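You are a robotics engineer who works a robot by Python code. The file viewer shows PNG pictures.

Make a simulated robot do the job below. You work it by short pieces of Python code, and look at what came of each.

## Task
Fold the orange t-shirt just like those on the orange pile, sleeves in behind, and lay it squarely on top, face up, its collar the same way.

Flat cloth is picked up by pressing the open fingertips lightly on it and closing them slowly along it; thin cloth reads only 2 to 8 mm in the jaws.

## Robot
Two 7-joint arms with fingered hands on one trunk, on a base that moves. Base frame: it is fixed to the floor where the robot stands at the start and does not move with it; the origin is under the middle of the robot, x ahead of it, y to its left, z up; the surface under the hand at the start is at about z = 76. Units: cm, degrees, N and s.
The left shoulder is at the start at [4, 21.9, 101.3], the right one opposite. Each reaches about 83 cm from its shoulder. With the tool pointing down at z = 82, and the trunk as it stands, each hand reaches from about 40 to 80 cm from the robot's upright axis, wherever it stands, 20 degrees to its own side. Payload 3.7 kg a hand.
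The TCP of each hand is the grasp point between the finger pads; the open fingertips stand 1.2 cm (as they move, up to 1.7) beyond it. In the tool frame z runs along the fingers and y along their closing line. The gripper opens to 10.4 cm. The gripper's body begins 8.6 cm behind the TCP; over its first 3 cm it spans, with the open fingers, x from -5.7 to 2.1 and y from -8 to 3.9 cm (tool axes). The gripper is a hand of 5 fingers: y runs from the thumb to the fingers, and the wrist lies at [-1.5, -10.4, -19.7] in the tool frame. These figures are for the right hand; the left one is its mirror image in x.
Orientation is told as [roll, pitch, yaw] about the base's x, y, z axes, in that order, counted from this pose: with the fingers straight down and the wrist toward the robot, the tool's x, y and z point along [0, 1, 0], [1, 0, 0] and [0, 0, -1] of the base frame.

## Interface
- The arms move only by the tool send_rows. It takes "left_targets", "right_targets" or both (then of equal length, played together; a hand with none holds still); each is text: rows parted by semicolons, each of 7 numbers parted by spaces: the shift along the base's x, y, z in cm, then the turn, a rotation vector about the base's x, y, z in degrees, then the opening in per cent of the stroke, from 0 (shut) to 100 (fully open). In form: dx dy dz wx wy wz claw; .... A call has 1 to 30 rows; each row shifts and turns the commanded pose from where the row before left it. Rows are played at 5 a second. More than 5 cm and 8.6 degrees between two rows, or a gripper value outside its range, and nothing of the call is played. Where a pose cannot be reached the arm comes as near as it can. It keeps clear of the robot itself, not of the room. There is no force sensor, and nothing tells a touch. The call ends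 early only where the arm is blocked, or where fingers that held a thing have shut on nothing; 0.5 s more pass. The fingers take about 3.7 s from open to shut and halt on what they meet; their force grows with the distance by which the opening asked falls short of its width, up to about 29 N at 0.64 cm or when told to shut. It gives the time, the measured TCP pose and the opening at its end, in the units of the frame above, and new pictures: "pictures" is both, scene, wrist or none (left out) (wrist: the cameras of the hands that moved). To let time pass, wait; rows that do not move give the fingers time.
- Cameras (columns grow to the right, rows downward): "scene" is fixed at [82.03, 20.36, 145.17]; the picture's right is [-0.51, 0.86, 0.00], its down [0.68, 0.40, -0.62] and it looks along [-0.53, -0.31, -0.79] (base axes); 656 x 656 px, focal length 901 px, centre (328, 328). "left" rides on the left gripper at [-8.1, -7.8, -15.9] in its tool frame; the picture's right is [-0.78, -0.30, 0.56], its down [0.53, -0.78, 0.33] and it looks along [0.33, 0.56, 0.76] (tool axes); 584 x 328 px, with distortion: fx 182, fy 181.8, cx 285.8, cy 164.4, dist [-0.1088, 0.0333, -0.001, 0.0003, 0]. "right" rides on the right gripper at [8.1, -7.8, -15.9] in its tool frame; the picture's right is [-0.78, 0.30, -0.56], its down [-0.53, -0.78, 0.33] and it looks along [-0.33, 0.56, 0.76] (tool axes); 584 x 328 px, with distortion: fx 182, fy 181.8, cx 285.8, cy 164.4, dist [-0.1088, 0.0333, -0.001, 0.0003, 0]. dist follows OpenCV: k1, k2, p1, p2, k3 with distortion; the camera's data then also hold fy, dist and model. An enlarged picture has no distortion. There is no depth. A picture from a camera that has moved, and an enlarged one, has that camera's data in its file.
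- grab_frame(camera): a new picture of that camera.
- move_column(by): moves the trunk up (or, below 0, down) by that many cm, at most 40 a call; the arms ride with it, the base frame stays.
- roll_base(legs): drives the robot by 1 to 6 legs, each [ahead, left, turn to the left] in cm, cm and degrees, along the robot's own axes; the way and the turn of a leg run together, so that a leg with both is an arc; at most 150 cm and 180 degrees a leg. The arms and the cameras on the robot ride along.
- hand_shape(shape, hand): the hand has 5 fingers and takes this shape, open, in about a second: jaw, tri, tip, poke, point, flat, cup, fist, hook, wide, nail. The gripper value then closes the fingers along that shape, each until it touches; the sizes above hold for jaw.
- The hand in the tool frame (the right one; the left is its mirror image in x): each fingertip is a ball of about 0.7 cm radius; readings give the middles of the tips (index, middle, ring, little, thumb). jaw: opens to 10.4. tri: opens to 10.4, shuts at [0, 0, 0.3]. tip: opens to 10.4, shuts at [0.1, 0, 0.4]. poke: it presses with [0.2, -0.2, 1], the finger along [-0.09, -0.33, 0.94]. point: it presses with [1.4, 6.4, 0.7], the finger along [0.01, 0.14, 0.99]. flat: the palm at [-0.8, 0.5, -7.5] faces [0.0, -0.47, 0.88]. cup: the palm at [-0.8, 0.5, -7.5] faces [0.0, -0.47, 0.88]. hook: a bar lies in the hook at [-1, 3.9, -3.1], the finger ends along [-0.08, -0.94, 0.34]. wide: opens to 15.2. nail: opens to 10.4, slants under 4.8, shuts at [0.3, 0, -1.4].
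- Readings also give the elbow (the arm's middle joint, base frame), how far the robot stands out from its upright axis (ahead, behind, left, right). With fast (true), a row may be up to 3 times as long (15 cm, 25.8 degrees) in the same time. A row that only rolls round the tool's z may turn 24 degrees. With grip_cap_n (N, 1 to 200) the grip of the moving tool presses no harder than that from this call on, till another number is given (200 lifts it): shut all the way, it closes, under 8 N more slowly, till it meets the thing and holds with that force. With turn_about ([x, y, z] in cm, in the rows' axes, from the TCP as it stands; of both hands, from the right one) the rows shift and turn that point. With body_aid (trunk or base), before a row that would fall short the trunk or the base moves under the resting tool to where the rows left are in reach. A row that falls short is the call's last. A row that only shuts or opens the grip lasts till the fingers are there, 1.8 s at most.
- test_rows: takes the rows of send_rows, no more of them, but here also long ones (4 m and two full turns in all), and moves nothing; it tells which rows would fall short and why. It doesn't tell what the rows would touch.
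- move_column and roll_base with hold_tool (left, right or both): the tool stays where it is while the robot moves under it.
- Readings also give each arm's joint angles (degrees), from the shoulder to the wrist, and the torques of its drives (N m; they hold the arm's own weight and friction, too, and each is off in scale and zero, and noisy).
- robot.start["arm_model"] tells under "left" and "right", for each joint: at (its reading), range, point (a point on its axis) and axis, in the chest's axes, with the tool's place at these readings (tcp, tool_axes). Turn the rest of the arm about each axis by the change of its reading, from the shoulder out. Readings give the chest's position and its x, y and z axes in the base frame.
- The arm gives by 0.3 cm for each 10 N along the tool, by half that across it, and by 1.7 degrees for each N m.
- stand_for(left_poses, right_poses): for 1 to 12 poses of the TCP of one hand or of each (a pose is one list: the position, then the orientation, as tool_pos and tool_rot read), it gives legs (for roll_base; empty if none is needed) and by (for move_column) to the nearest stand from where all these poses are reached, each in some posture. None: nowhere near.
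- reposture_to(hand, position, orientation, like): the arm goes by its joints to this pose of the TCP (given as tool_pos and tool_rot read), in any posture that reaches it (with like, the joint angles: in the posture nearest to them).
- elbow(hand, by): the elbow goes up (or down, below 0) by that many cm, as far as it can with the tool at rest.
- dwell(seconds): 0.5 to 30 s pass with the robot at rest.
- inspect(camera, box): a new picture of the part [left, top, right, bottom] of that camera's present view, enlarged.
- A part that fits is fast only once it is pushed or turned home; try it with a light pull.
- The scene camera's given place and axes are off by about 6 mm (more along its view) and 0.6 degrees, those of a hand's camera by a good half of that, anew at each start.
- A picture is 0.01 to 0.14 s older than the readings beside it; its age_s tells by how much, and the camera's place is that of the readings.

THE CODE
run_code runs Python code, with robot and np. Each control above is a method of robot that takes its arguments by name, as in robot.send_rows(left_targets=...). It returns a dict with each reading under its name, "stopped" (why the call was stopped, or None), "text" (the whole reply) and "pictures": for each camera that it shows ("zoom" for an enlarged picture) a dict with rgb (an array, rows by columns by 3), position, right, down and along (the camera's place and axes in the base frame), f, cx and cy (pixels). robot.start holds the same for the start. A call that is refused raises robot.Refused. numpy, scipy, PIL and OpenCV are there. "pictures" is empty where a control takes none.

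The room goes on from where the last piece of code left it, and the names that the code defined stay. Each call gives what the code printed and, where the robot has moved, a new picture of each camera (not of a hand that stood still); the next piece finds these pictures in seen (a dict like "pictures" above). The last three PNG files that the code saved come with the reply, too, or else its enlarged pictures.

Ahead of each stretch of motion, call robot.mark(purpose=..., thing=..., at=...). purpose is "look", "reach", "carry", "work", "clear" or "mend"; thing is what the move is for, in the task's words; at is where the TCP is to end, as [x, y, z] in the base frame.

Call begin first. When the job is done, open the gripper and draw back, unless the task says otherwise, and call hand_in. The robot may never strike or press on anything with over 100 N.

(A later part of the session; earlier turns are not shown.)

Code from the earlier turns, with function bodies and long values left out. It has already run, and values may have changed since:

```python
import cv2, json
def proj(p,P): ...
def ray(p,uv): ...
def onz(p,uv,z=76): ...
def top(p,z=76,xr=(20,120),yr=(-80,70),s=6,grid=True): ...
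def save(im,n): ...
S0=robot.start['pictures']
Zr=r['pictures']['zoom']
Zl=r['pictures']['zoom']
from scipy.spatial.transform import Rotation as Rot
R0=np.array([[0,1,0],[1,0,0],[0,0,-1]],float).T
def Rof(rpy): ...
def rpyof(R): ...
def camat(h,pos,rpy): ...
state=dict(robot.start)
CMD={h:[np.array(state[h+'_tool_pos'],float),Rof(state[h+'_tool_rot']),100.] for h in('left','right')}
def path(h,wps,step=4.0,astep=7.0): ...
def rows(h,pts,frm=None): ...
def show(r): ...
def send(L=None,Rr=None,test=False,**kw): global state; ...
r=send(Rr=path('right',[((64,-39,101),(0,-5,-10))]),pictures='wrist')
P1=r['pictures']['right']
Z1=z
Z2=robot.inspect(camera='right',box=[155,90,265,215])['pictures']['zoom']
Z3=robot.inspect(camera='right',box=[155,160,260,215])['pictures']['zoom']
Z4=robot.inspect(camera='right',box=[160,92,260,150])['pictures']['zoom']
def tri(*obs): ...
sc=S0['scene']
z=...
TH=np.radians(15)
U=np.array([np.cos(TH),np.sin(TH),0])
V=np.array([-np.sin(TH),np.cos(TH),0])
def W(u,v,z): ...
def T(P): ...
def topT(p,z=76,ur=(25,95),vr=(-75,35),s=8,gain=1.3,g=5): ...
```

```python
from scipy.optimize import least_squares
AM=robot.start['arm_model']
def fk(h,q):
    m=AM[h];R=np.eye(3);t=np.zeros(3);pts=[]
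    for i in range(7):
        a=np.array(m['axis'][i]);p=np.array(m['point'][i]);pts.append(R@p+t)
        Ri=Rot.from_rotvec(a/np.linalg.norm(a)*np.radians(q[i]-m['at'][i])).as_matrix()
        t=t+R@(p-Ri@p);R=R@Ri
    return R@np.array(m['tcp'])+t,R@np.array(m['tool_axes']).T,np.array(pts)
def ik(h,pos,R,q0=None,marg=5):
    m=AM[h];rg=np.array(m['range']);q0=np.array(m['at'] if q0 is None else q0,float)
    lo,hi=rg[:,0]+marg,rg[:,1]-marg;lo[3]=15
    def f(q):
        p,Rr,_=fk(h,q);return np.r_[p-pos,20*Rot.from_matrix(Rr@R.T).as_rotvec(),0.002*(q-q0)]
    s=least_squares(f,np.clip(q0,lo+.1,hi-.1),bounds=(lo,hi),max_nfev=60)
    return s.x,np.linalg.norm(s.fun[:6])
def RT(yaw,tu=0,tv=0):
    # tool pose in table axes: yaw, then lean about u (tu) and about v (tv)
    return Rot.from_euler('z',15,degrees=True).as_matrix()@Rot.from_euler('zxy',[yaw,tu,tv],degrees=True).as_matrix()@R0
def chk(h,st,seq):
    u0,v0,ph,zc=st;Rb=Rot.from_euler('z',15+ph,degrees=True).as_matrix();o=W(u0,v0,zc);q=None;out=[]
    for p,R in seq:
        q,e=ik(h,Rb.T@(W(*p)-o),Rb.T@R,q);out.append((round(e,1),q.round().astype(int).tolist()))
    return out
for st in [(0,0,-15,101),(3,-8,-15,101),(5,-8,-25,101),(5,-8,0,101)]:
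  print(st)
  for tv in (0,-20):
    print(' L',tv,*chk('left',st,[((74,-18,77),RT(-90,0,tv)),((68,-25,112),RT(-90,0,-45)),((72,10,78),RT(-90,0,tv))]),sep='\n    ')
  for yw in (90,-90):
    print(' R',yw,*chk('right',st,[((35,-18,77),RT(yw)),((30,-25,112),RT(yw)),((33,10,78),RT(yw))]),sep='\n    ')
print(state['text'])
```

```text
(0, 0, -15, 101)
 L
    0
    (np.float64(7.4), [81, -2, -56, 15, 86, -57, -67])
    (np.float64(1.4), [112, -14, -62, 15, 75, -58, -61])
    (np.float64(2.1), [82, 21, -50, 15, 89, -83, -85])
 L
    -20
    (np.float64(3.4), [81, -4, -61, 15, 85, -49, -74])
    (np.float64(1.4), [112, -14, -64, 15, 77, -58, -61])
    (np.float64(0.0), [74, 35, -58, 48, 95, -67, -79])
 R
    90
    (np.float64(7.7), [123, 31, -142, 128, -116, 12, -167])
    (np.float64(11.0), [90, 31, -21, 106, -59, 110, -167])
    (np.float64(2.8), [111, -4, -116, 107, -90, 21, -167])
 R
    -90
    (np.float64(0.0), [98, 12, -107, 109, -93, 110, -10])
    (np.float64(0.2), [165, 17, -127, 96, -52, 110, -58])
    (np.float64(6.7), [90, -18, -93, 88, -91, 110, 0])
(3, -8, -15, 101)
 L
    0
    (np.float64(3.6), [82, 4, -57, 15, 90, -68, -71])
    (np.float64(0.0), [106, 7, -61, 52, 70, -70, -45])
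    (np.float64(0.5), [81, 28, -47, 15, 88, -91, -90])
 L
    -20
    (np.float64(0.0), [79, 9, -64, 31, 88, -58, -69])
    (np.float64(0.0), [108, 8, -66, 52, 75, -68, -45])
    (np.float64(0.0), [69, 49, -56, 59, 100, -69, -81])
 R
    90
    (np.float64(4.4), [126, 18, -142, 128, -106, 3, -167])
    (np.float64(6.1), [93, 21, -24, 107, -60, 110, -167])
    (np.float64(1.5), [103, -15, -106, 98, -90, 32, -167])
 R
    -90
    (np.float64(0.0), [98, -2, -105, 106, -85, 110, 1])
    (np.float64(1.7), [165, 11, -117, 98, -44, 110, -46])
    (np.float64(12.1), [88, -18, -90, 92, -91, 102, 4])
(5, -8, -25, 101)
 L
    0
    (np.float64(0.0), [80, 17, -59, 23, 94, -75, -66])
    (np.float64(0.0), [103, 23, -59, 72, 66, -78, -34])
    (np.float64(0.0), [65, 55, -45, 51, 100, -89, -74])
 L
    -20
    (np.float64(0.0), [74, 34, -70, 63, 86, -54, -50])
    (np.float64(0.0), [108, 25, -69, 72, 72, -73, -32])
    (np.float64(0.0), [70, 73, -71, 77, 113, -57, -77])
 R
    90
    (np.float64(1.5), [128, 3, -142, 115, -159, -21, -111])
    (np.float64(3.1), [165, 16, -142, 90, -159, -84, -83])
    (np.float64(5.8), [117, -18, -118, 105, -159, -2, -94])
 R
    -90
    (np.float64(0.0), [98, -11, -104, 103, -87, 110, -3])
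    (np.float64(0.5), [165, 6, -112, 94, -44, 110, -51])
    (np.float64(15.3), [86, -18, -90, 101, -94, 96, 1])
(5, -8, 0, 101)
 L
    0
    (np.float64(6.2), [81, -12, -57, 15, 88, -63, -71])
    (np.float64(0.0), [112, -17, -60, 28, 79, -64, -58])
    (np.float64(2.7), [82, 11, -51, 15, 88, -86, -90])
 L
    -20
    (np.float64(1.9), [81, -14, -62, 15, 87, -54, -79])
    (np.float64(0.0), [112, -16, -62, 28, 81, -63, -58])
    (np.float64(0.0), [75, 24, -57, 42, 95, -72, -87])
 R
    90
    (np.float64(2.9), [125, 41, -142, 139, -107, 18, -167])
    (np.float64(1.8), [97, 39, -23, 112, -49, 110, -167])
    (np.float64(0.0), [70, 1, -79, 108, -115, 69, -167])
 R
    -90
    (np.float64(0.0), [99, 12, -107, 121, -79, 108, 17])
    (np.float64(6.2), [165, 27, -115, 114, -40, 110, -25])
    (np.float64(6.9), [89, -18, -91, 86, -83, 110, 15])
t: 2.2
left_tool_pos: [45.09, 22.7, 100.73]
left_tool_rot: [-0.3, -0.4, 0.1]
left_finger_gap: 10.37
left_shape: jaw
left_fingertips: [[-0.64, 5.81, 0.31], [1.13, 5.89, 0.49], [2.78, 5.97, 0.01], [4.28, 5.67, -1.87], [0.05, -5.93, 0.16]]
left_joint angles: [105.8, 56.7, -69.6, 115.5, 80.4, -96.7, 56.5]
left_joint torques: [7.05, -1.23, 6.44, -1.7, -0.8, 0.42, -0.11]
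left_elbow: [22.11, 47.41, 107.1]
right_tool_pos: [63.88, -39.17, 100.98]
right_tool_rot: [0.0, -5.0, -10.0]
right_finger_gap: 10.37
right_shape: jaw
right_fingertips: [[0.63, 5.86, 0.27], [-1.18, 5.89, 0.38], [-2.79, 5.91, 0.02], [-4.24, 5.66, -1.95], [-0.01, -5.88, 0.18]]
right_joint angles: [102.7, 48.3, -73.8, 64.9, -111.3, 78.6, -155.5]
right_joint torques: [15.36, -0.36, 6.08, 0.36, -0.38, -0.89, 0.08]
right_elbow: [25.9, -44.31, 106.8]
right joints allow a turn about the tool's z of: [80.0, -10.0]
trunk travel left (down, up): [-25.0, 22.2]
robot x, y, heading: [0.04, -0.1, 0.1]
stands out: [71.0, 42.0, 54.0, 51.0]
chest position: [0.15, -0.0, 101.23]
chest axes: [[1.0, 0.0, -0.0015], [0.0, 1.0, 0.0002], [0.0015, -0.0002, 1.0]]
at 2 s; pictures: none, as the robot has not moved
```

```python
QB=[105.8,56.7,-69.6,115.5,80.3,-96.7,56.5]
def chk(h,st,seq,q=QB):
    u0,v0,ph,zc=st;Rb=Rot.from_euler('z',15+ph,degrees=True).as_matrix();o=W(u0,v0,zc);out=[]
    for p,R in seq:
        q,e=ik(h,Rb.T@(W(*p)-o),Rb.T@R,q)
        el=T(Rb@fk(h,q)[2][3]+o)
        out.append(f"{e:.1f} {q.round().astype(int).tolist()} el{el.round().astype(int).tolist()}")
    return out
print(RT(-90,30,0)[:,2]@V, RT(-90,0,-20)[:,2]@U)
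for st in [(0,-12,-15,101),(0,-12,-15,106),(6,-14,0,104),(3,-14,-8,104)]:
  print(st)
  print(' L',*chk('left',st,[((72.5,-18,77),RT(-90,0,-20)),((72.5,-22,95),RT(-90,-15,-20)),((72.5,-29,112),RT(-90,-35,-20)),((72.5,-10,95),RT(-90,-20,-20)),((72.5,7,78),RT(-90,-10,-20))]),sep='\n    ')
  print(' R',*chk('right',st,[((35.5,-18,77),RT(90)),((35.5,-22,95),RT(90,10)),((35.5,-29,112),RT(90,25)),((35.5,-10,95),RT(90,10)),((35.5,7,78),RT(90))]),sep='\n    ')
```

```text
0.49999999999999994 0.34202014332566866
(0, -12, -15, 101)
 L
    0.0 [79, 12, -62, 29, 90, -60, -75] el[41, 5, 96]
    0.4 [95, 7, -53, 15, 99, -70, -81] el[40, 2, 105]
    4.0 [102, 3, -42, 15, 105, -64, -80] el[39, 1, 109]
    0.0 [88, 24, -47, 29, 103, -79, -84] el[41, 12, 102]
    0.0 [73, 37, -46, 28, 103, -79, -103] el[39, 19, 95]
 R
    0.0 [70, 26, -74, 107, 92, -69, -30] el[22, -53, 91]
    0.0 [82, 31, -57, 104, 114, -79, -29] el[21, -56, 98]
    0.0 [92, 33, -43, 85, 132, -90, -32] el[20, -57, 104]
    0.0 [86, 14, -63, 101, 105, -71, -18] el[27, -48, 100]
    0.0 [78, -16, -85, 79, 85, -60, -14] el[29, -32, 95]
(0, -12, -15, 106)
 L
    0.0 [75, 9, -60, 21, 91, -57, -82] el[40, 3, 99]
    0.0 [90, 7, -52, 15, 99, -68, -85] el[41, 2, 107]
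    3.0 [98, 4, -42, 15, 106, -65, -83] el[40, 1, 112]
    0.0 [82, 26, -46, 34, 104, -75, -86] el[41, 13, 103]
    0.0 [71, 33, -46, 18, 104, -77, -112] el[39, 17, 99]
 R
    0.0 [66, 26, -78, 105, 88, -64, -33] el[21, -53, 94]
    0.0 [77, 33, -61, 107, 111, -74, -33] el[20, -57, 101]
    0.0 [86, 37, -45, 92, 132, -86, -36] el[19, -58, 106]
    0.0 [81, 16, -67, 104, 101, -67, -20] el[26, -49, 102]
    0.0 [72, -16, -88, 77, 81, -57, -16] el[28, -31, 97]
(6, -14, 0, 104)
 L
    0.0 [76, -2, -65, 31, 89, -58, -76] el[41, 5, 97]
    0.0 [90, -6, -54, 22, 100, -69, -80] el[41, 3, 105]
    3.0 [101, -11, -41, 15, 109, -65, -82] el[40, 1, 111]
    0.0 [84, 12, -49, 36, 104, -76, -83] el[41, 13, 102]
    0.0 [72, 23, -50, 28, 102, -77, -105] el[39, 19, 96]
 R
    0.0 [71, 46, -85, 131, 78, -55, -7] el[32, -57, 96]
    0.0 [83, 58, -62, 132, 115, -63, -16] el[28, -62, 103]
    0.0 [91, 66, -44, 115, 143, -75, -24] el[24, -64, 106]
    0.0 [87, 33, -68, 127, 96, -61, 6] el[38, -52, 103]
    0.0 [77, -3, -90, 99, 69, -57, 13] el[41, -33, 97]
(3, -14, -8, 104)
 L
    0.0 [75, 8, -64, 32, 89, -58, -75] el[41, 5, 97]
    0.0 [90, 4, -54, 24, 99, -69, -79] el[41, 3, 105]
    2.9 [100, -2, -42, 15, 108, -66, -82] el[40, 0, 111]
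    0.0 [84, 21, -48, 36, 104, -76, -84] el[41, 13, 102]
    0.0 [72, 31, -48, 27, 104, -78, -107] el[39, 18, 97]
 R
    0.0 [69, 34, -81, 118, 85, -60, -19] el[27, -56, 95]
    0.0 [80, 43, -61, 119, 112, -69, -22] el[25, -60, 101]
    0.0 [88, 48, -43, 104, 136, -80, -27] el[23, -62, 105]
    0.0 [84, 22, -67, 114, 99, -64, -6] el[32, -51, 102]
    0.0 [76, -11, -88, 87, 77, -56, -2] el[34, -33, 97]
at 2 s; pictures: none, as the robot has not moved
```

```python
def sync(r):
    global state
    state=r
    for h in ('left','right'): CMD[h]=[np.array(r[h+'_tool_pos'],float),Rof(r[h+'_tool_rot']),CMD[h][2]]
robot.mark(purpose='reach',thing='orange t-shirt',at=W(35.5,-18,77).round(1).tolist())
r=robot.roll_base(legs=[[3.1,-11.6,0]]);sync(r);show(r);print(r['robot x, y, heading'])
r=robot.reposture_to(hand='right',position=W(35.5,-18,91).tolist(),orientation=rpyof(RT(90)).tolist(),like=[80,30,-60,105,110,-77,-29]);sync(r);print(r['text'])
```

```text
t 4.0 | stopped None | left_tool_pos [48.32, 10.78, 100.72] | left_tool_rot [-0.3, -0.3, 0.1] | left_finger_gap 10.37 | right_tool_pos [67.11, -51.04, 100.86] | right_tool_rot [0.1, -4.9, -10.0] | right_finger_gap 10.37 | 
[2.96, -11.7, -0.3]
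t: 9.9
left_tool_pos: [48.29, 11.04, 100.7]
left_tool_rot: [-0.4, -0.4, 0.1]
left_finger_gap: 10.37
left_shape: jaw
left_fingertips: [[-0.64, 5.81, 0.31], [1.13, 5.89, 0.49], [2.78, 5.97, 0.01], [4.28, 5.67, -1.87], [0.05, -5.93, 0.16]]
left_joint angles: [105.9, 56.6, -69.6, 115.4, 80.4, -96.7, 56.4]
left_joint torques: [6.98, -1.22, 6.51, -1.54, -0.77, 0.39, -0.09]
left_elbow: [25.19, 35.6, 107.1]
right_tool_pos: [39.03, -8.21, 91.04]
right_tool_rot: [0.0, 0.0, 105.0]
right_finger_gap: 10.38
right_shape: jaw
right_fingertips: [[0.63, 5.86, 0.27], [-1.18, 5.89, 0.38], [-2.79, 5.91, 0.02], [-4.24, 5.66, -1.95], [-0.01, -5.88, 0.18]]
right_joint angles: [83.2, 22.2, -63.3, 105.1, 104.1, -80.4, -21.5]
right_joint torques: [14.65, 0.54, 7.11, 0.09, 0.4, 0.71, 0.08]
right_elbow: [37.12, -44.01, 98.61]
trunk travel left (down, up): [-25.0, 22.2]
robot x, y, heading: [2.95, -11.7, -0.3]
stands out: [53.0, 42.0, 55.0, 39.0]
chest position: [3.3, -11.67, 101.14]
chest axes: [[1.0, 0.0002, -0.0015], [-0.0002, 1.0, -0.001], [0.0015, 0.001, 1.0]]
at 10 s; pictures: scene, right, left
```

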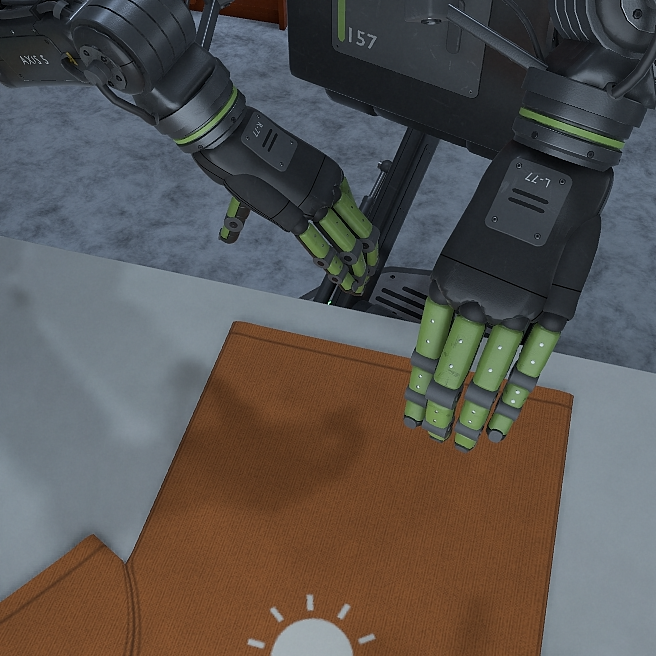

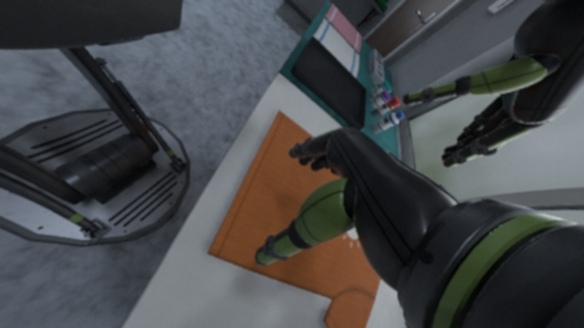

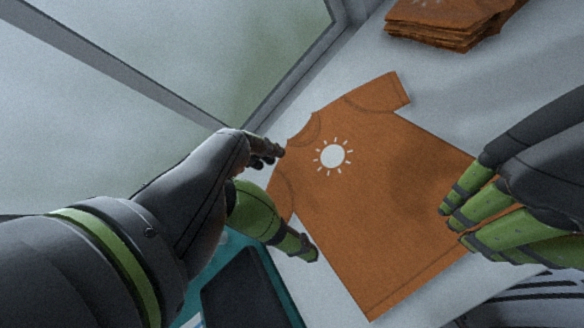

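```python
A_r=seen['right'];A_l=seen['left']
Zp=robot.inspect(camera='left',box=[378,0,535,70])['pictures']['zoom']
save(cv2.resize(Zp['rgb'],None,fx=2,fy=2,interpolation=cv2.INTER_CUBIC),'a.png')
save(topT(A_r,z=20,ur=(-50,40),vr=(-55,35),s=7,g=10),'b.png')
Zh=robot.inspect(camera='right',box=[190,100,350,310])['pictures']['zoom']
save(topT(Zh,z=76.6,ur=(25,65),vr=(-35,15),s=16),'c.png')
```

```text
at 10 s; pictures: a.png, b.png, c.png
```

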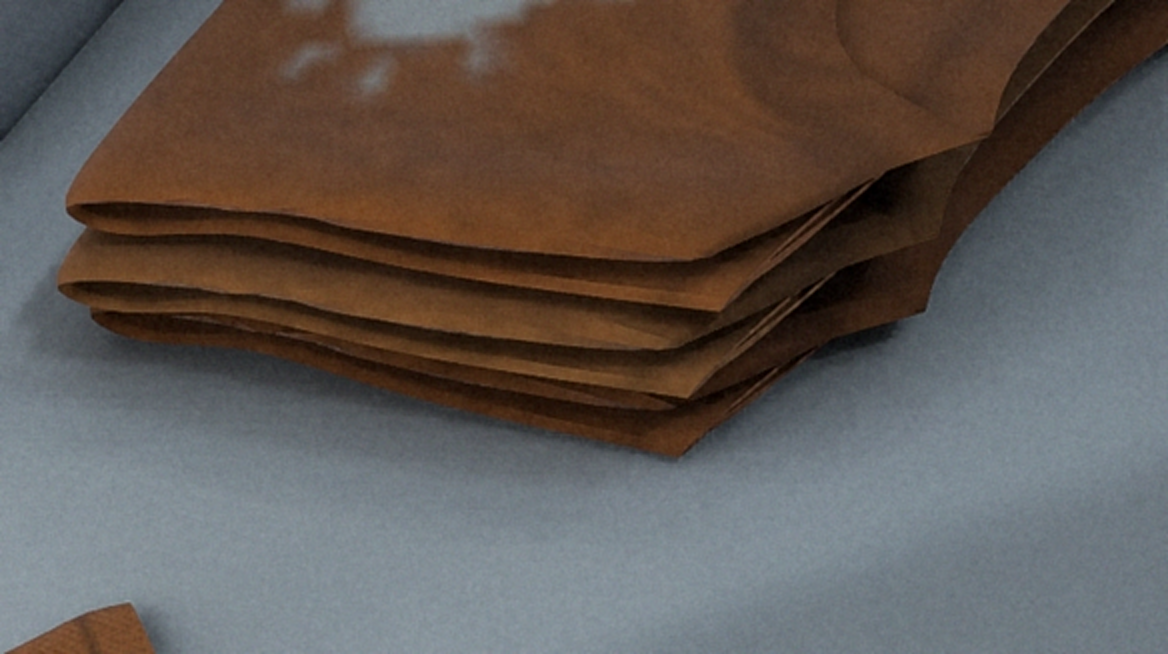

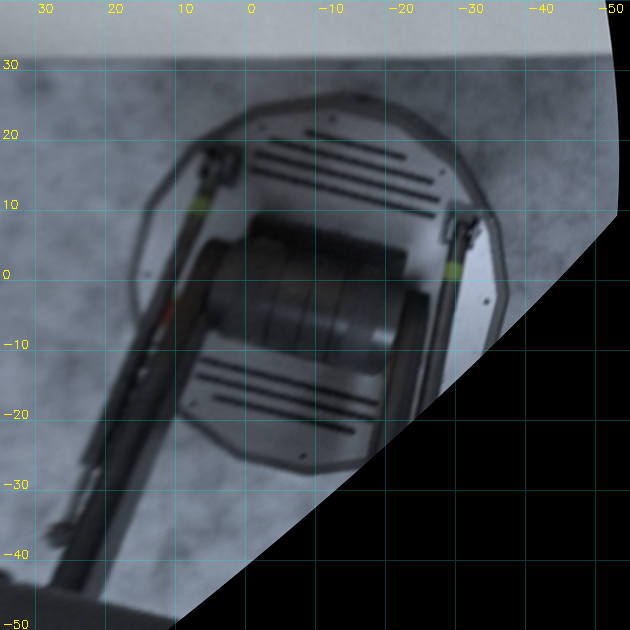

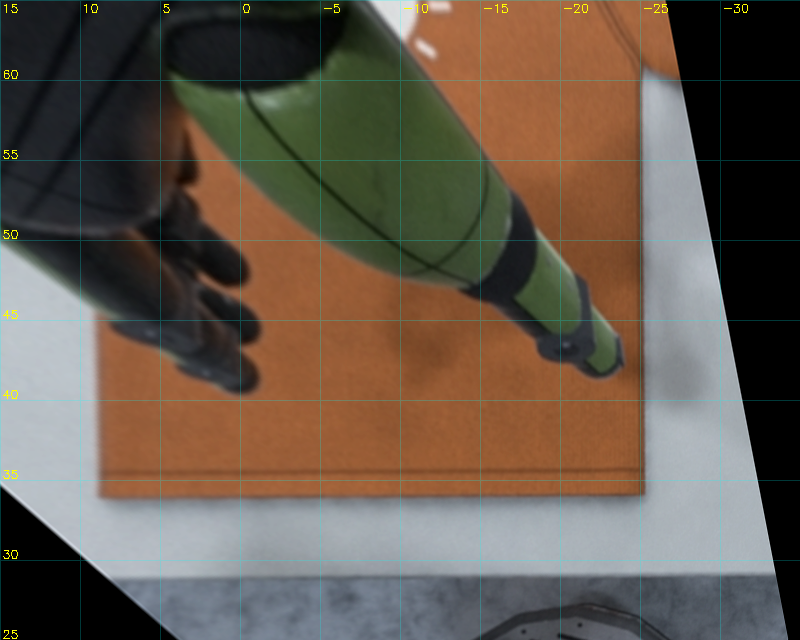

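```python
h2=lambda a,b:(a/2,b/2)
for n,a,b in [('top collar L',(992,135),(478,577)),('top fold L',(67,207),(419,58)),('top hem L',(722,311),(333,518)),('bot hem L',(680,458),(319,556)),('bot collar L',(925,311),(447,610)),('mid hem',(690,397),(314,538))]:
    X,e=tri((Zp,h2(*a)),(Z2,h2(*b)));print(n,T(X).round(1),e)
for z in (76,76.5,77):
    print(z,[T(onz(sc,uv,z)).round(1).tolist() for uv in [(234,321),(573,394),(312,655),(128,562)]],[T(onz(A_r,uv,z)).round(1).tolist() for uv in [(208,254),(279,112)]])
print('table edge',[T(onz(sc,uv,76)).round(1).tolist() for uv in [(0,237),(630,367)]])
Lp=path('left',[(W(66,-8,92),RT(-60,0,-14),75),(W(72.3,-18,82),RT(-90,0,-20),50)])
Rp=path('right',[(W(35.6,-17.8,82),RT(90),50,len(Lp))])
send(Lp,Rp,test=True)
```

```text
top collar L [ 55.5 -47.6  82.3] [0.09, 0.09]
top fold L [ 76.3 -43.   83.1] [0.17, 0.17]
top hem L [ 57.5 -43.3  81.6] [0.11, 0.11]
bot hem L [ 57.3 -43.2  77.4] [0.1, 0.1]
bot collar L [ 55.3 -47.3  78.3] [0.05, 0.05]
mid hem [ 57.4 -42.9  79.6] [0.12, 0.12]
76 [[33.6, -25.2, 76.0], [33.4, 7.8, 76.0], [62.8, -8.8, 76.0], [59.6, -25.3, 76.0]] [[34.3, -25.3, 76.0], [34.2, 8.9, 76.0]]
76.5 [[33.9, -25.1, 76.5], [33.8, 7.7, 76.5], [62.9, -8.8, 76.5], [59.8, -25.1, 76.5]] [[34.2, -25.3, 76.5], [34.1, 8.3, 76.5]]
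77 [[34.3, -24.9, 77.0], [34.2, 7.7, 77.0], [63.1, -8.7, 77.0], [59.9, -24.9, 77.0]] [[34.1, -25.3, 77.0], [34.0, 7.7, 77.0]]
table edge [[29.4, -52.9, 76.0], [28.9, 12.7, 76.0]]
every row is in reach
left fingertips at the last pose, as now bent (base frame): [[75.4, -4.5, 81.6], [77.0, -4.2, 82.1], [78.5, -3.9, 83.1], [79.1, -3.4, 85.4], [72.9, 6.9, 82.0]]
right fingertips at the last pose, as now bent (base frame): [[36.9, -2.5, 81.7], [38.5, -2.0, 81.6], [40.1, -1.5, 82.0], [41.6, -1.3, 83.9], [40.5, -13.7, 81.8]]
at 10 s; pictures: scene
```

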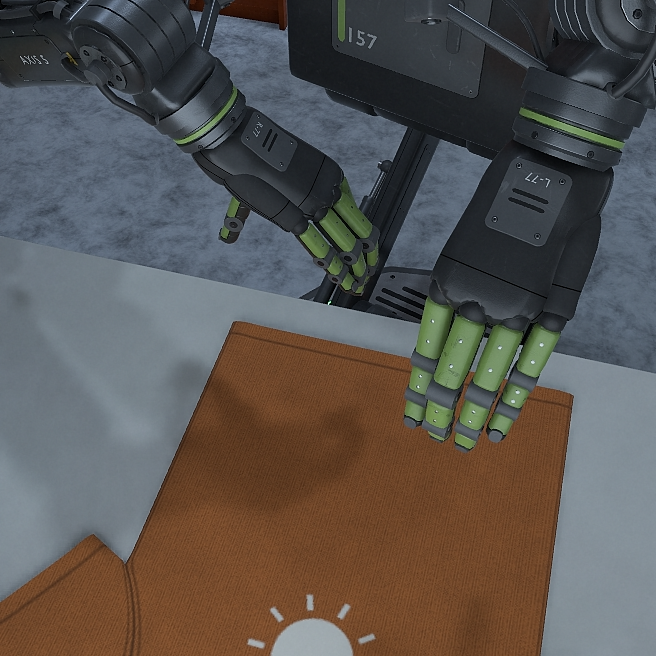

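```python
robot.mark(purpose='reach',thing='orange t-shirt',at=W(72.3,-18,78).round(1).tolist())
Lp=path('left',[(W(66,-8,92),RT(-60,0,-14),75),(W(72.3,-18,83),RT(-90,0,-20),50),(W(72.3,-18,79.5),None,50,2)])
Rp=path('right',[(W(35.6,-18,83),RT(90),50,len(Lp)-2),(W(35.6,-18,79.5),None,50,2)])
r=send(Lp,Rp)
def tips(r,h):
    R=Rof(r[h+'_tool_rot']);return np.array([T(np.array(r[h+'_tool_pos'])+R@t) for t in r[h+'_fingertips']]).round(2)
def rep(r):
    for h in ('left','right'):
        print(h,'T',T(r[h+'_tool_pos']).round(2),'err',T(np.array(r[h+'_tool_pos'])-CMD[h][0]).round(2),'rot err',np.degrees(Rot.from_matrix(Rof(r[h+'_tool_rot'])@CMD[h][1].T).as_rotvec()).round(1),'gap',r[h+'_finger_gap'])
        print('  tips',tips(r,h).tolist());print('  local',r[h+'_fingertips']);print('  q',r[h+'_joint angles'],'tq',r[h+'_joint torques'])
rep(r)
```

```text
t 13.9 | stopped None | left_tool_pos [74.38, 1.22, 79.61] | left_tool_rot [19.7, 0.1, -74.9] | left_finger_gap 5.14 | right_tool_pos [38.92, -8.08, 79.42] | right_tool_rot [0.0, 0.1, 104.8] | right_finger_gap 5.15 | 
left T [ 72.16 -18.07  79.61] err [-0.14 -0.07  0.11] rot err [0.  0.3 0.1] gap 5.14
  tips [[71.72, -21.39, 79.0], [73.38, -21.34, 79.62], [74.77, -21.43, 80.55], [75.68, -21.7, 82.13], [72.21, -14.74, 79.38]]
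  local [[-0.62, 3.32, 0.42], [1.15, 3.27, 0.39], [2.77, 3.36, -0.01], [4.16, 3.63, -1.19], [-0.03, -3.33, 0.24]]
  q [81.0, 15.6, -67.5, 35.7, 92.9, -60.4, -69.7] tq [12.91, 0.03, 5.1, 3.33, 0.69, 0.5, -0.1]
right T [ 35.5  -17.88  79.42] err [-0.1   0.12 -0.08] rot err [-0.1 -0.  -0.2] gap 5.15
  tips [[34.89, -14.62, 79.0], [36.62, -14.64, 78.98], [38.2, -14.5, 79.38], [39.77, -14.25, 80.57], [35.47, -21.37, 79.23]]
  local [[0.62, 3.26, 0.41], [-1.11, 3.24, 0.43], [-2.69, 3.39, 0.03], [-4.25, 3.64, -1.16], [0.02, -3.49, 0.2]]
  q [70.1, 24.7, -70.8, 108.2, 91.8, -71.9, -26.8] tq [13.77, 0.15, 7.41, 1.52, 0.45, 0.66, 0.07]
at 14 s; pictures: scene, right, left
```

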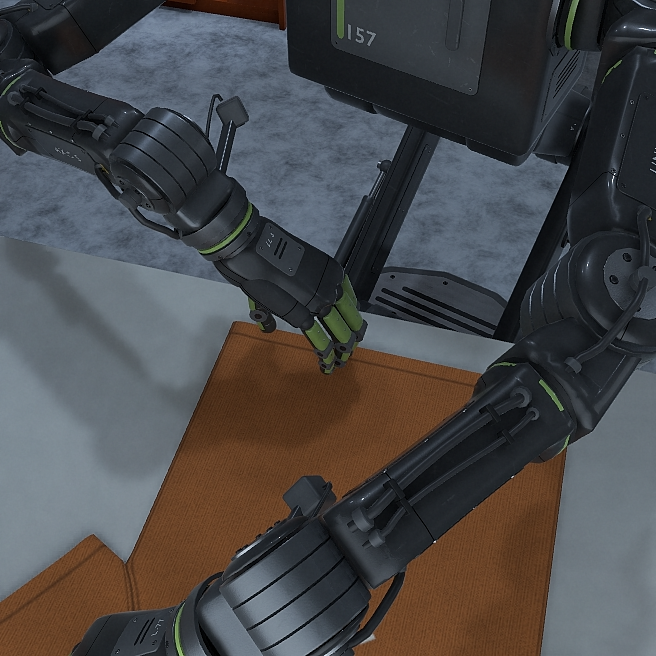

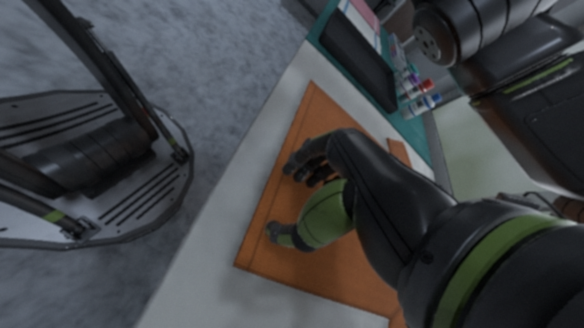

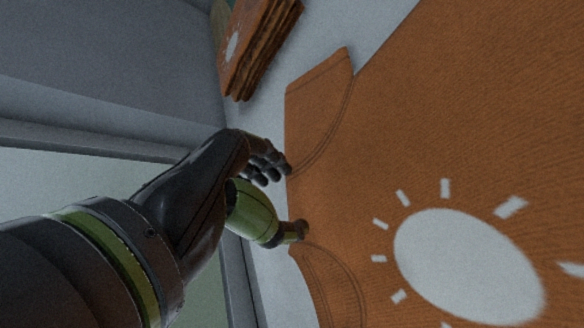

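```python
B_r=seen['right'];B_l=seen['left']
print(T(B_r['position']),T(B_l['position']))
Zb=robot.inspect(camera='right',box=[220,130,350,280])['pictures']['zoom'];save(cv2.resize(Zb['rgb'],None,fx=2,fy=2,interpolation=cv2.INTER_CUBIC),'a.png')
for z in (76,76.5,77):
    print(z,[T(onz(B_r,uv,z)).round(1).tolist() for uv in [(233,265),(312,80)]],[T(onz(B_l,uv,z)).round(1).tolist() for uv in [(346,46),(354,77),(463,263),(289,253)]])
save(topT(B_l,z=76.7,ur=(55,85),vr=(-40,5),s=18),'b.png')
save(topT(B_r,z=76.7,ur=(25,55),vr=(-33,12),s=18),'c.png')
```

```text
[ 27.29824454 -25.70104754  95.3       ] [ 59.097363   -10.37918522  91.75      ]
76 [[34.3, -25.5, 76.0], [34.6, 10.0, 76.0]] [[58.3, -30.0, 76.0], [60.1, -25.8, 76.0], [62.8, -8.0, 76.0], [79.1, -14.0, 76.0]]
76.5 [[34.2, -25.5, 76.5], [34.4, 9.1, 76.5]] [[58.4, -29.4, 76.5], [60.1, -25.3, 76.5], [62.7, -8.1, 76.5], [78.5, -13.9, 76.5]]
77 [[34.0, -25.5, 77.0], [34.2, 8.2, 77.0]] [[58.4, -28.7, 77.0], [60.1, -24.8, 77.0], [62.6, -8.2, 77.0], [77.9, -13.8, 77.0]]
at 14 s; pictures: a.png, b.png, c.png
```

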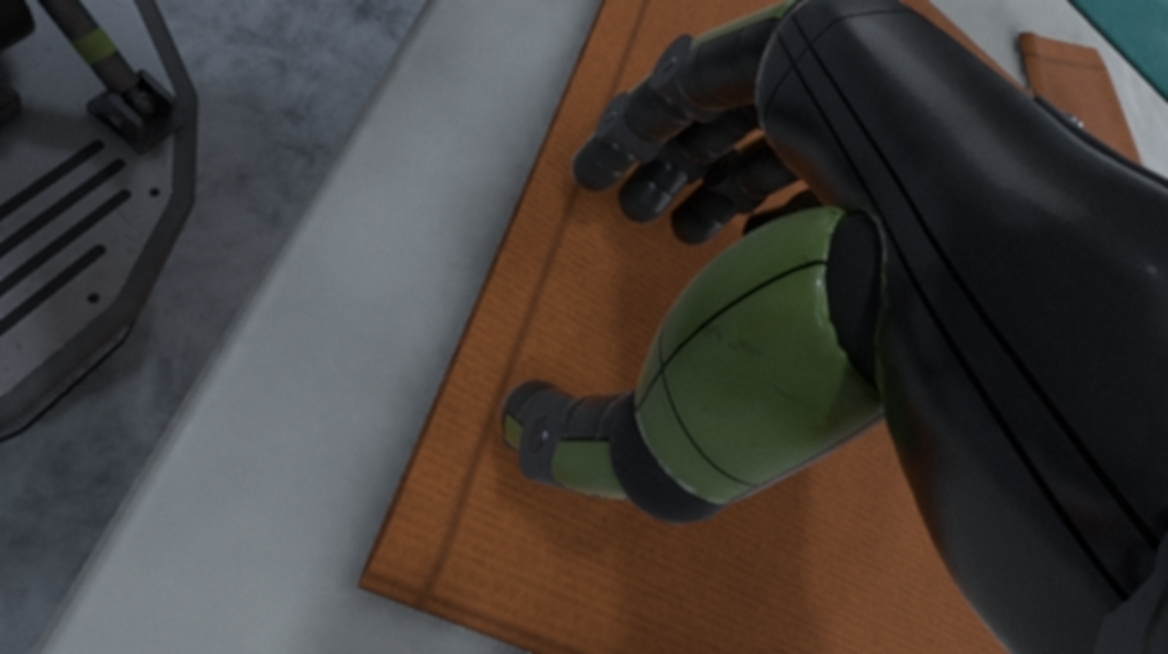

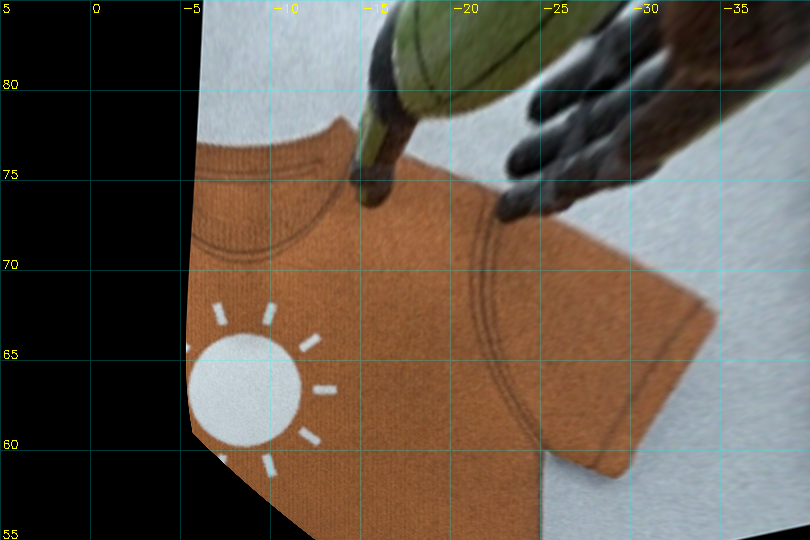

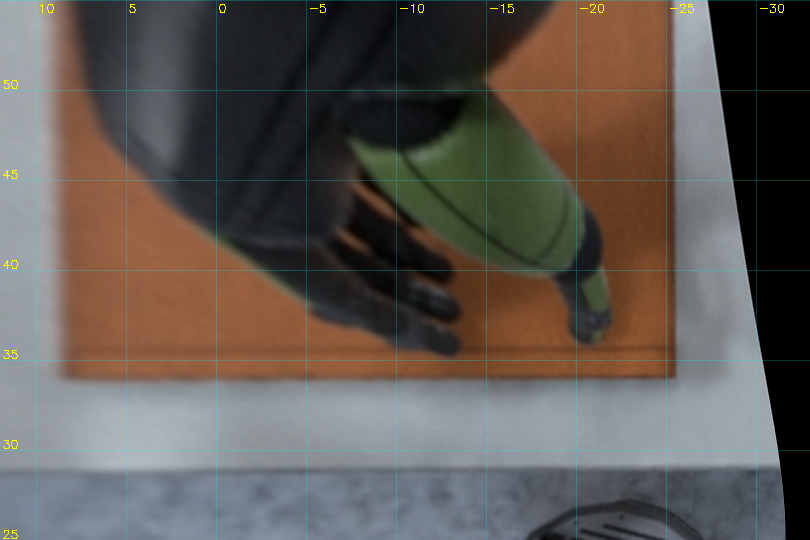

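```python
r=send(path('left',[(W(73.0,-17.9,77.5),None,50,3)]),path('right',[(W(35.7,-18.3,77.6),None,50,3)]));rep(r)
```

```text
t 15.0 | stopped None | left_tool_pos [75.0, 1.37, 77.95] | left_tool_rot [20.2, -0.2, -75.0] | left_finger_gap 5.12 | right_tool_pos [39.06, -8.37, 77.71] | right_tool_rot [-0.2, -0.1, 104.8] | right_finger_gap 5.16 | 
left T [ 72.8  -18.09  77.95] err [-0.2  -0.19  0.45] rot err [-0.1 -0.2  0. ] gap 5.12
  tips [[72.37, -21.28, 77.34], [74.01, -21.36, 77.99], [75.4, -21.44, 78.93], [76.29, -21.71, 80.52], [72.85, -14.76, 77.7]]
  local [[-0.62, 3.19, 0.43], [1.15, 3.27, 0.39], [2.77, 3.36, -0.01], [4.16, 3.63, -1.19], [-0.03, -3.33, 0.24]]
  q [79.9, 13.3, -66.1, 30.2, 93.5, -59.2, -74.5] tq [10.74, 0.51, 2.76, 2.63, 0.0, 0.41, -0.08]
right T [ 35.56 -18.19  77.71] err [-0.14  0.11  0.11] rot err [ 0.1 -0.2 -0.2] gap 5.16
  tips [[34.96, -14.93, 77.3], [36.69, -14.96, 77.29], [38.26, -14.81, 77.7], [39.82, -14.57, 78.89], [35.53, -21.68, 77.5]]
  local [[0.62, 3.26, 0.41], [-1.11, 3.24, 0.43], [-2.69, 3.39, 0.03], [-4.25, 3.64, -1.16], [0.02, -3.49, 0.2]]
  q [68.1, 25.4, -71.6, 107.7, 90.4, -70.6, -28.6] tq [11.89, 0.8, 5.81, 1.28, 0.22, 0.22, -0.01]
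at 15 s; pictures: scene, right, left
```

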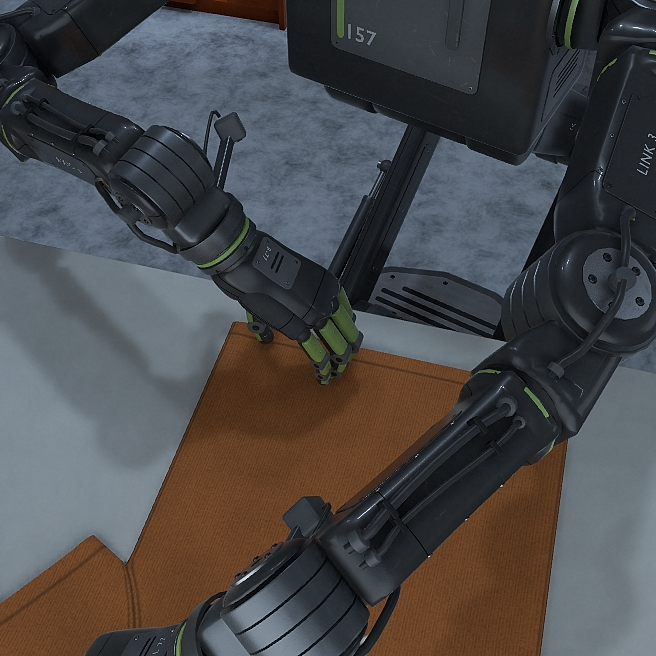

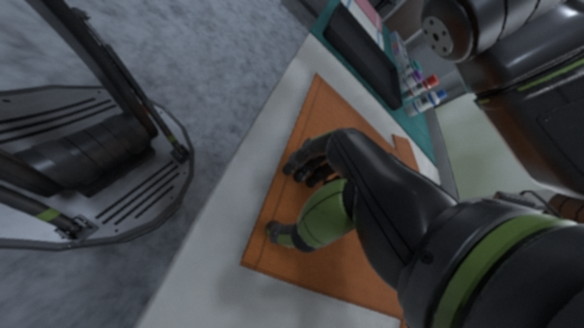

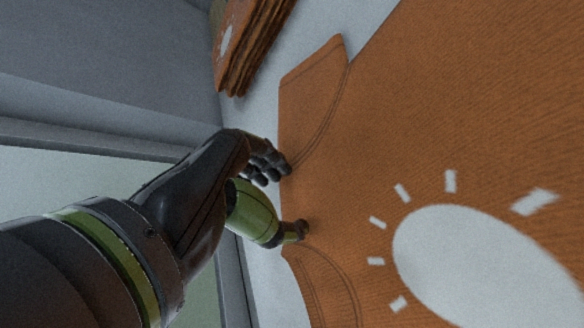

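```python
robot.mark(purpose='work',thing='orange t-shirt',at=W(73,-17.9,77.3).round(1).tolist())
r=send(path('left',[(W(73.0,-17.9,77.25),RT(-90,-3,-20),50,2),(None,None,0,13),(None,None,0,2)]),path('right',[(W(35.7,-18.3,77.35),RT(90,2),50,2),(None,None,0,13),(None,None,0,2)]));rep(r)
def zoom(c,box,n,gain=1.3):
    z=robot.inspect(camera=c,box=box)['pictures']['zoom'];f=2 if c!='scene' else 1
    save(cv2.resize(np.clip(z['rgb']*gain,0,255).astype(np.uint8),None,fx=f,fy=f,interpolation=cv2.INTER_CUBIC),n);return z
zoom('right',[220,150,350,260],'a.png');zoom('left',[240,150,370,260],'b.png');zoom('scene',[200,270,400,470],'c.png');
```

```text
t 23.1 | stopped None | left_tool_pos [75.12, 1.42, 77.9] | left_tool_rot [20.4, -3.0, -76.0] | left_finger_gap 0.65 | right_tool_pos [39.05, -8.39, 77.55] | right_tool_rot [0.1, -2.2, 104.8] | right_finger_gap 0.76 | 
left T [ 72.93 -18.07  77.9 ] err [-0.07 -0.17  0.65] rot err [-0.1 -0.4  0. ] gap 0.65
  tips [[72.28, -19.29, 77.51], [74.07, -19.02, 78.07], [75.42, -18.84, 78.94], [76.53, -19.06, 80.56], [72.7, -17.87, 77.77]]
  local [[-0.75, 1.21, 0.21], [1.13, 0.94, 0.29], [2.7, 0.78, -0.06], [4.3, 1.06, -1.18], [-0.26, -0.2, 0.03]]
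  q [79.0, 13.6, -63.8, 29.2, 95.7, -59.0, -78.2] tq [8.86, -0.14, 1.87, 1.96, -0.02, -0.5, -0.1]
right T [ 35.55 -18.21  77.55] err [-0.15  0.09  0.2 ] rot err [ 0.2  0.1 -0.2] gap 0.76
  tips [[35.34, -17.17, 77.33], [36.73, -17.09, 77.29], [38.32, -17.59, 77.57], [39.82, -17.44, 78.73], [35.67, -18.48, 77.52]]
  local [[0.21, 1.03, 0.26], [-1.18, 1.11, 0.3], [-2.77, 0.63, 0.0], [-4.27, 0.83, -1.16], [-0.12, -0.27, 0.02]]
  q [66.7, 26.3, -70.8, 107.5, 91.6, -69.4, -30.5] tq [11.5, 0.75, 5.24, 1.05, -0.03, 0.19, -0.01]
at 23 s; pictures: scene, right, left, a.png, b.png, c.png
```

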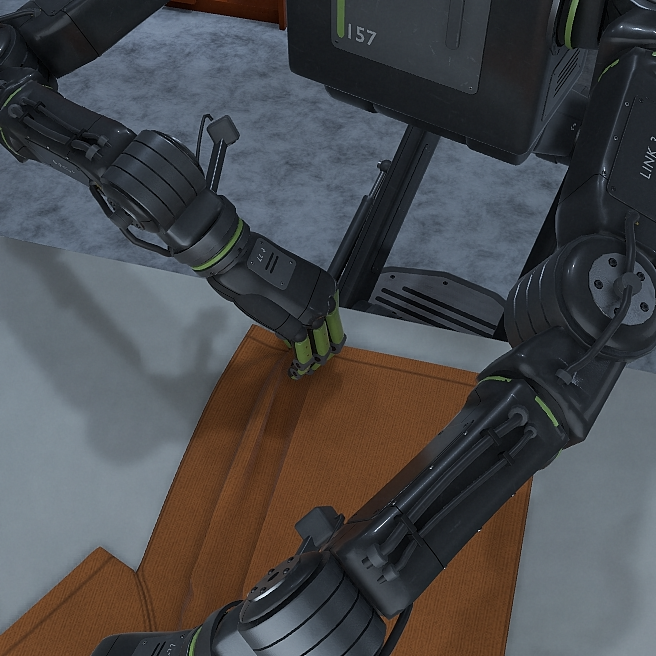

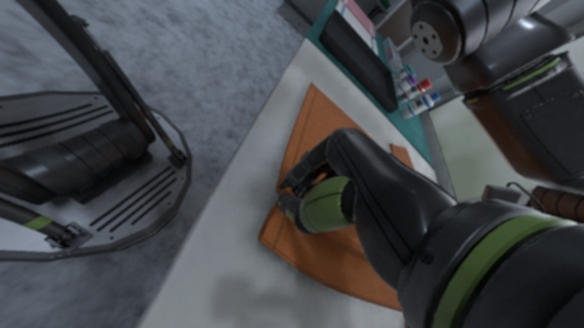

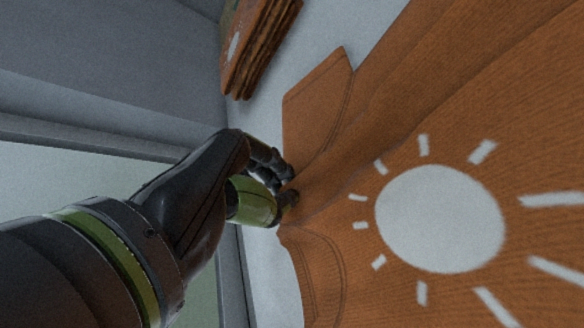

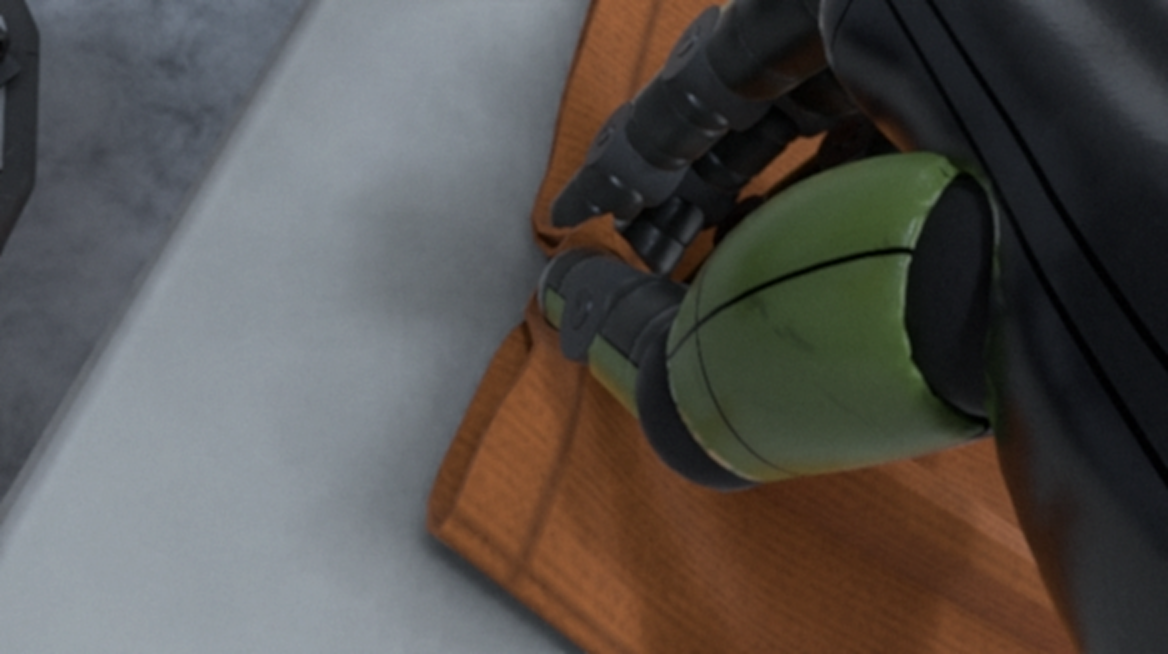

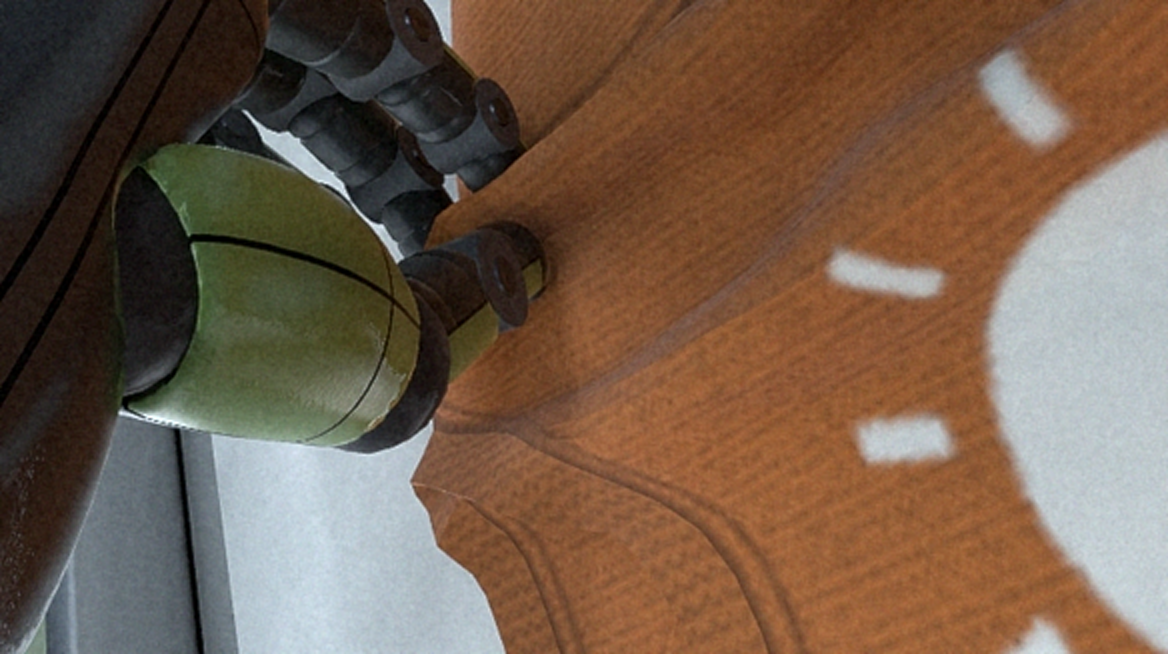

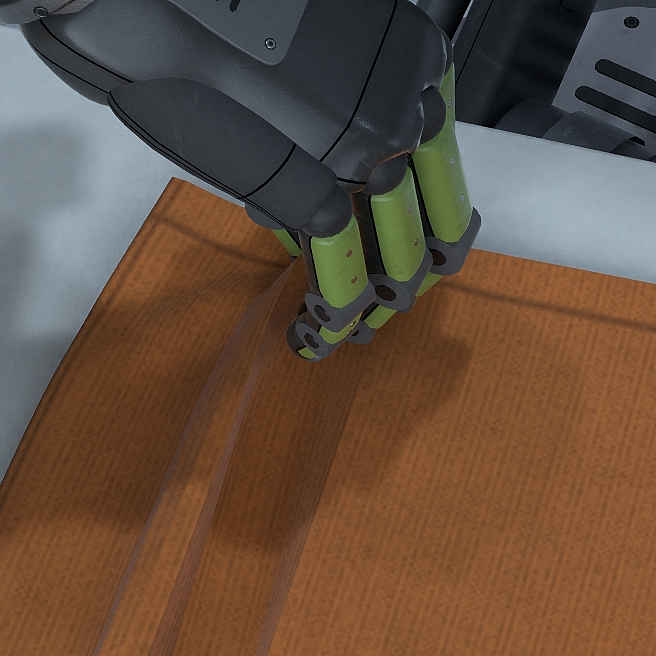

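```python
robot.mark(purpose='work',thing='orange t-shirt',at=W(72.5,-19,90).round(1).tolist())
r=send(path('left',[(W(72.9,-18,80),RT(-90,-4,-20),0,2),(W(72.5,-19,90),RT(-90,-14,-21),0,4)]),path('right',[(W(35.5,-18.3,80),RT(90,2),0,2),(W(35.0,-19,90),RT(90,6),0,4)]));rep(r)
zoom('right',[180,110,380,290],'a.png');
```

```text
t 25.0 | stopped None | left_tool_pos [74.87, 0.25, 90.24] | left_tool_rot [21.4, -12.8, -80.0] | left_finger_gap 0.46 | right_tool_pos [38.56, -9.27, 90.0] | right_tool_rot [0.4, -6.1, 104.8] | right_finger_gap 0.42 | 
left T [ 72.38 -19.14  90.24] err [-0.12 -0.14  0.24] rot err [0.2 0.2 0.1] gap 0.46
  tips [[71.95, -20.55, 90.08], [73.46, -20.12, 90.59], [74.9, -19.72, 91.32], [75.97, -19.67, 93.05], [72.28, -19.03, 90.16]]
  local [[-0.46, 1.37, 0.33], [1.13, 0.94, 0.29], [2.74, 0.59, 0.03], [4.35, 0.84, -1.18], [-0.12, -0.11, 0.01]]
  q [87.1, 17.1, -59.6, 33.5, 102.9, -66.0, -76.6] tq [12.38, 0.87, 4.4, 3.79, 0.74, 0.74, -0.05]
right T [ 34.85 -18.93  90.  ] err [-0.15  0.07  0.  ] rot err [-0.   0.4 -0.2] gap 0.42
  tips [[34.26, -17.78, 89.74], [36.02, -17.99, 89.77], [37.6, -18.4, 89.92], [39.1, -18.39, 91.26], [34.74, -19.24, 89.99]]
  local [[0.59, 1.12, 0.39], [-1.17, 0.92, 0.32], [-2.75, 0.53, 0.12], [-4.24, 0.69, -1.22], [0.11, -0.31, -0.02]]
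  q [78.1, 26.9, -61.2, 108.8, 105.3, -76.2, -24.4] tq [14.34, -0.59, 7.24, 0.21, 0.59, 0.7, 0.05]
at 25 s; pictures: scene, right, left, a.png
```

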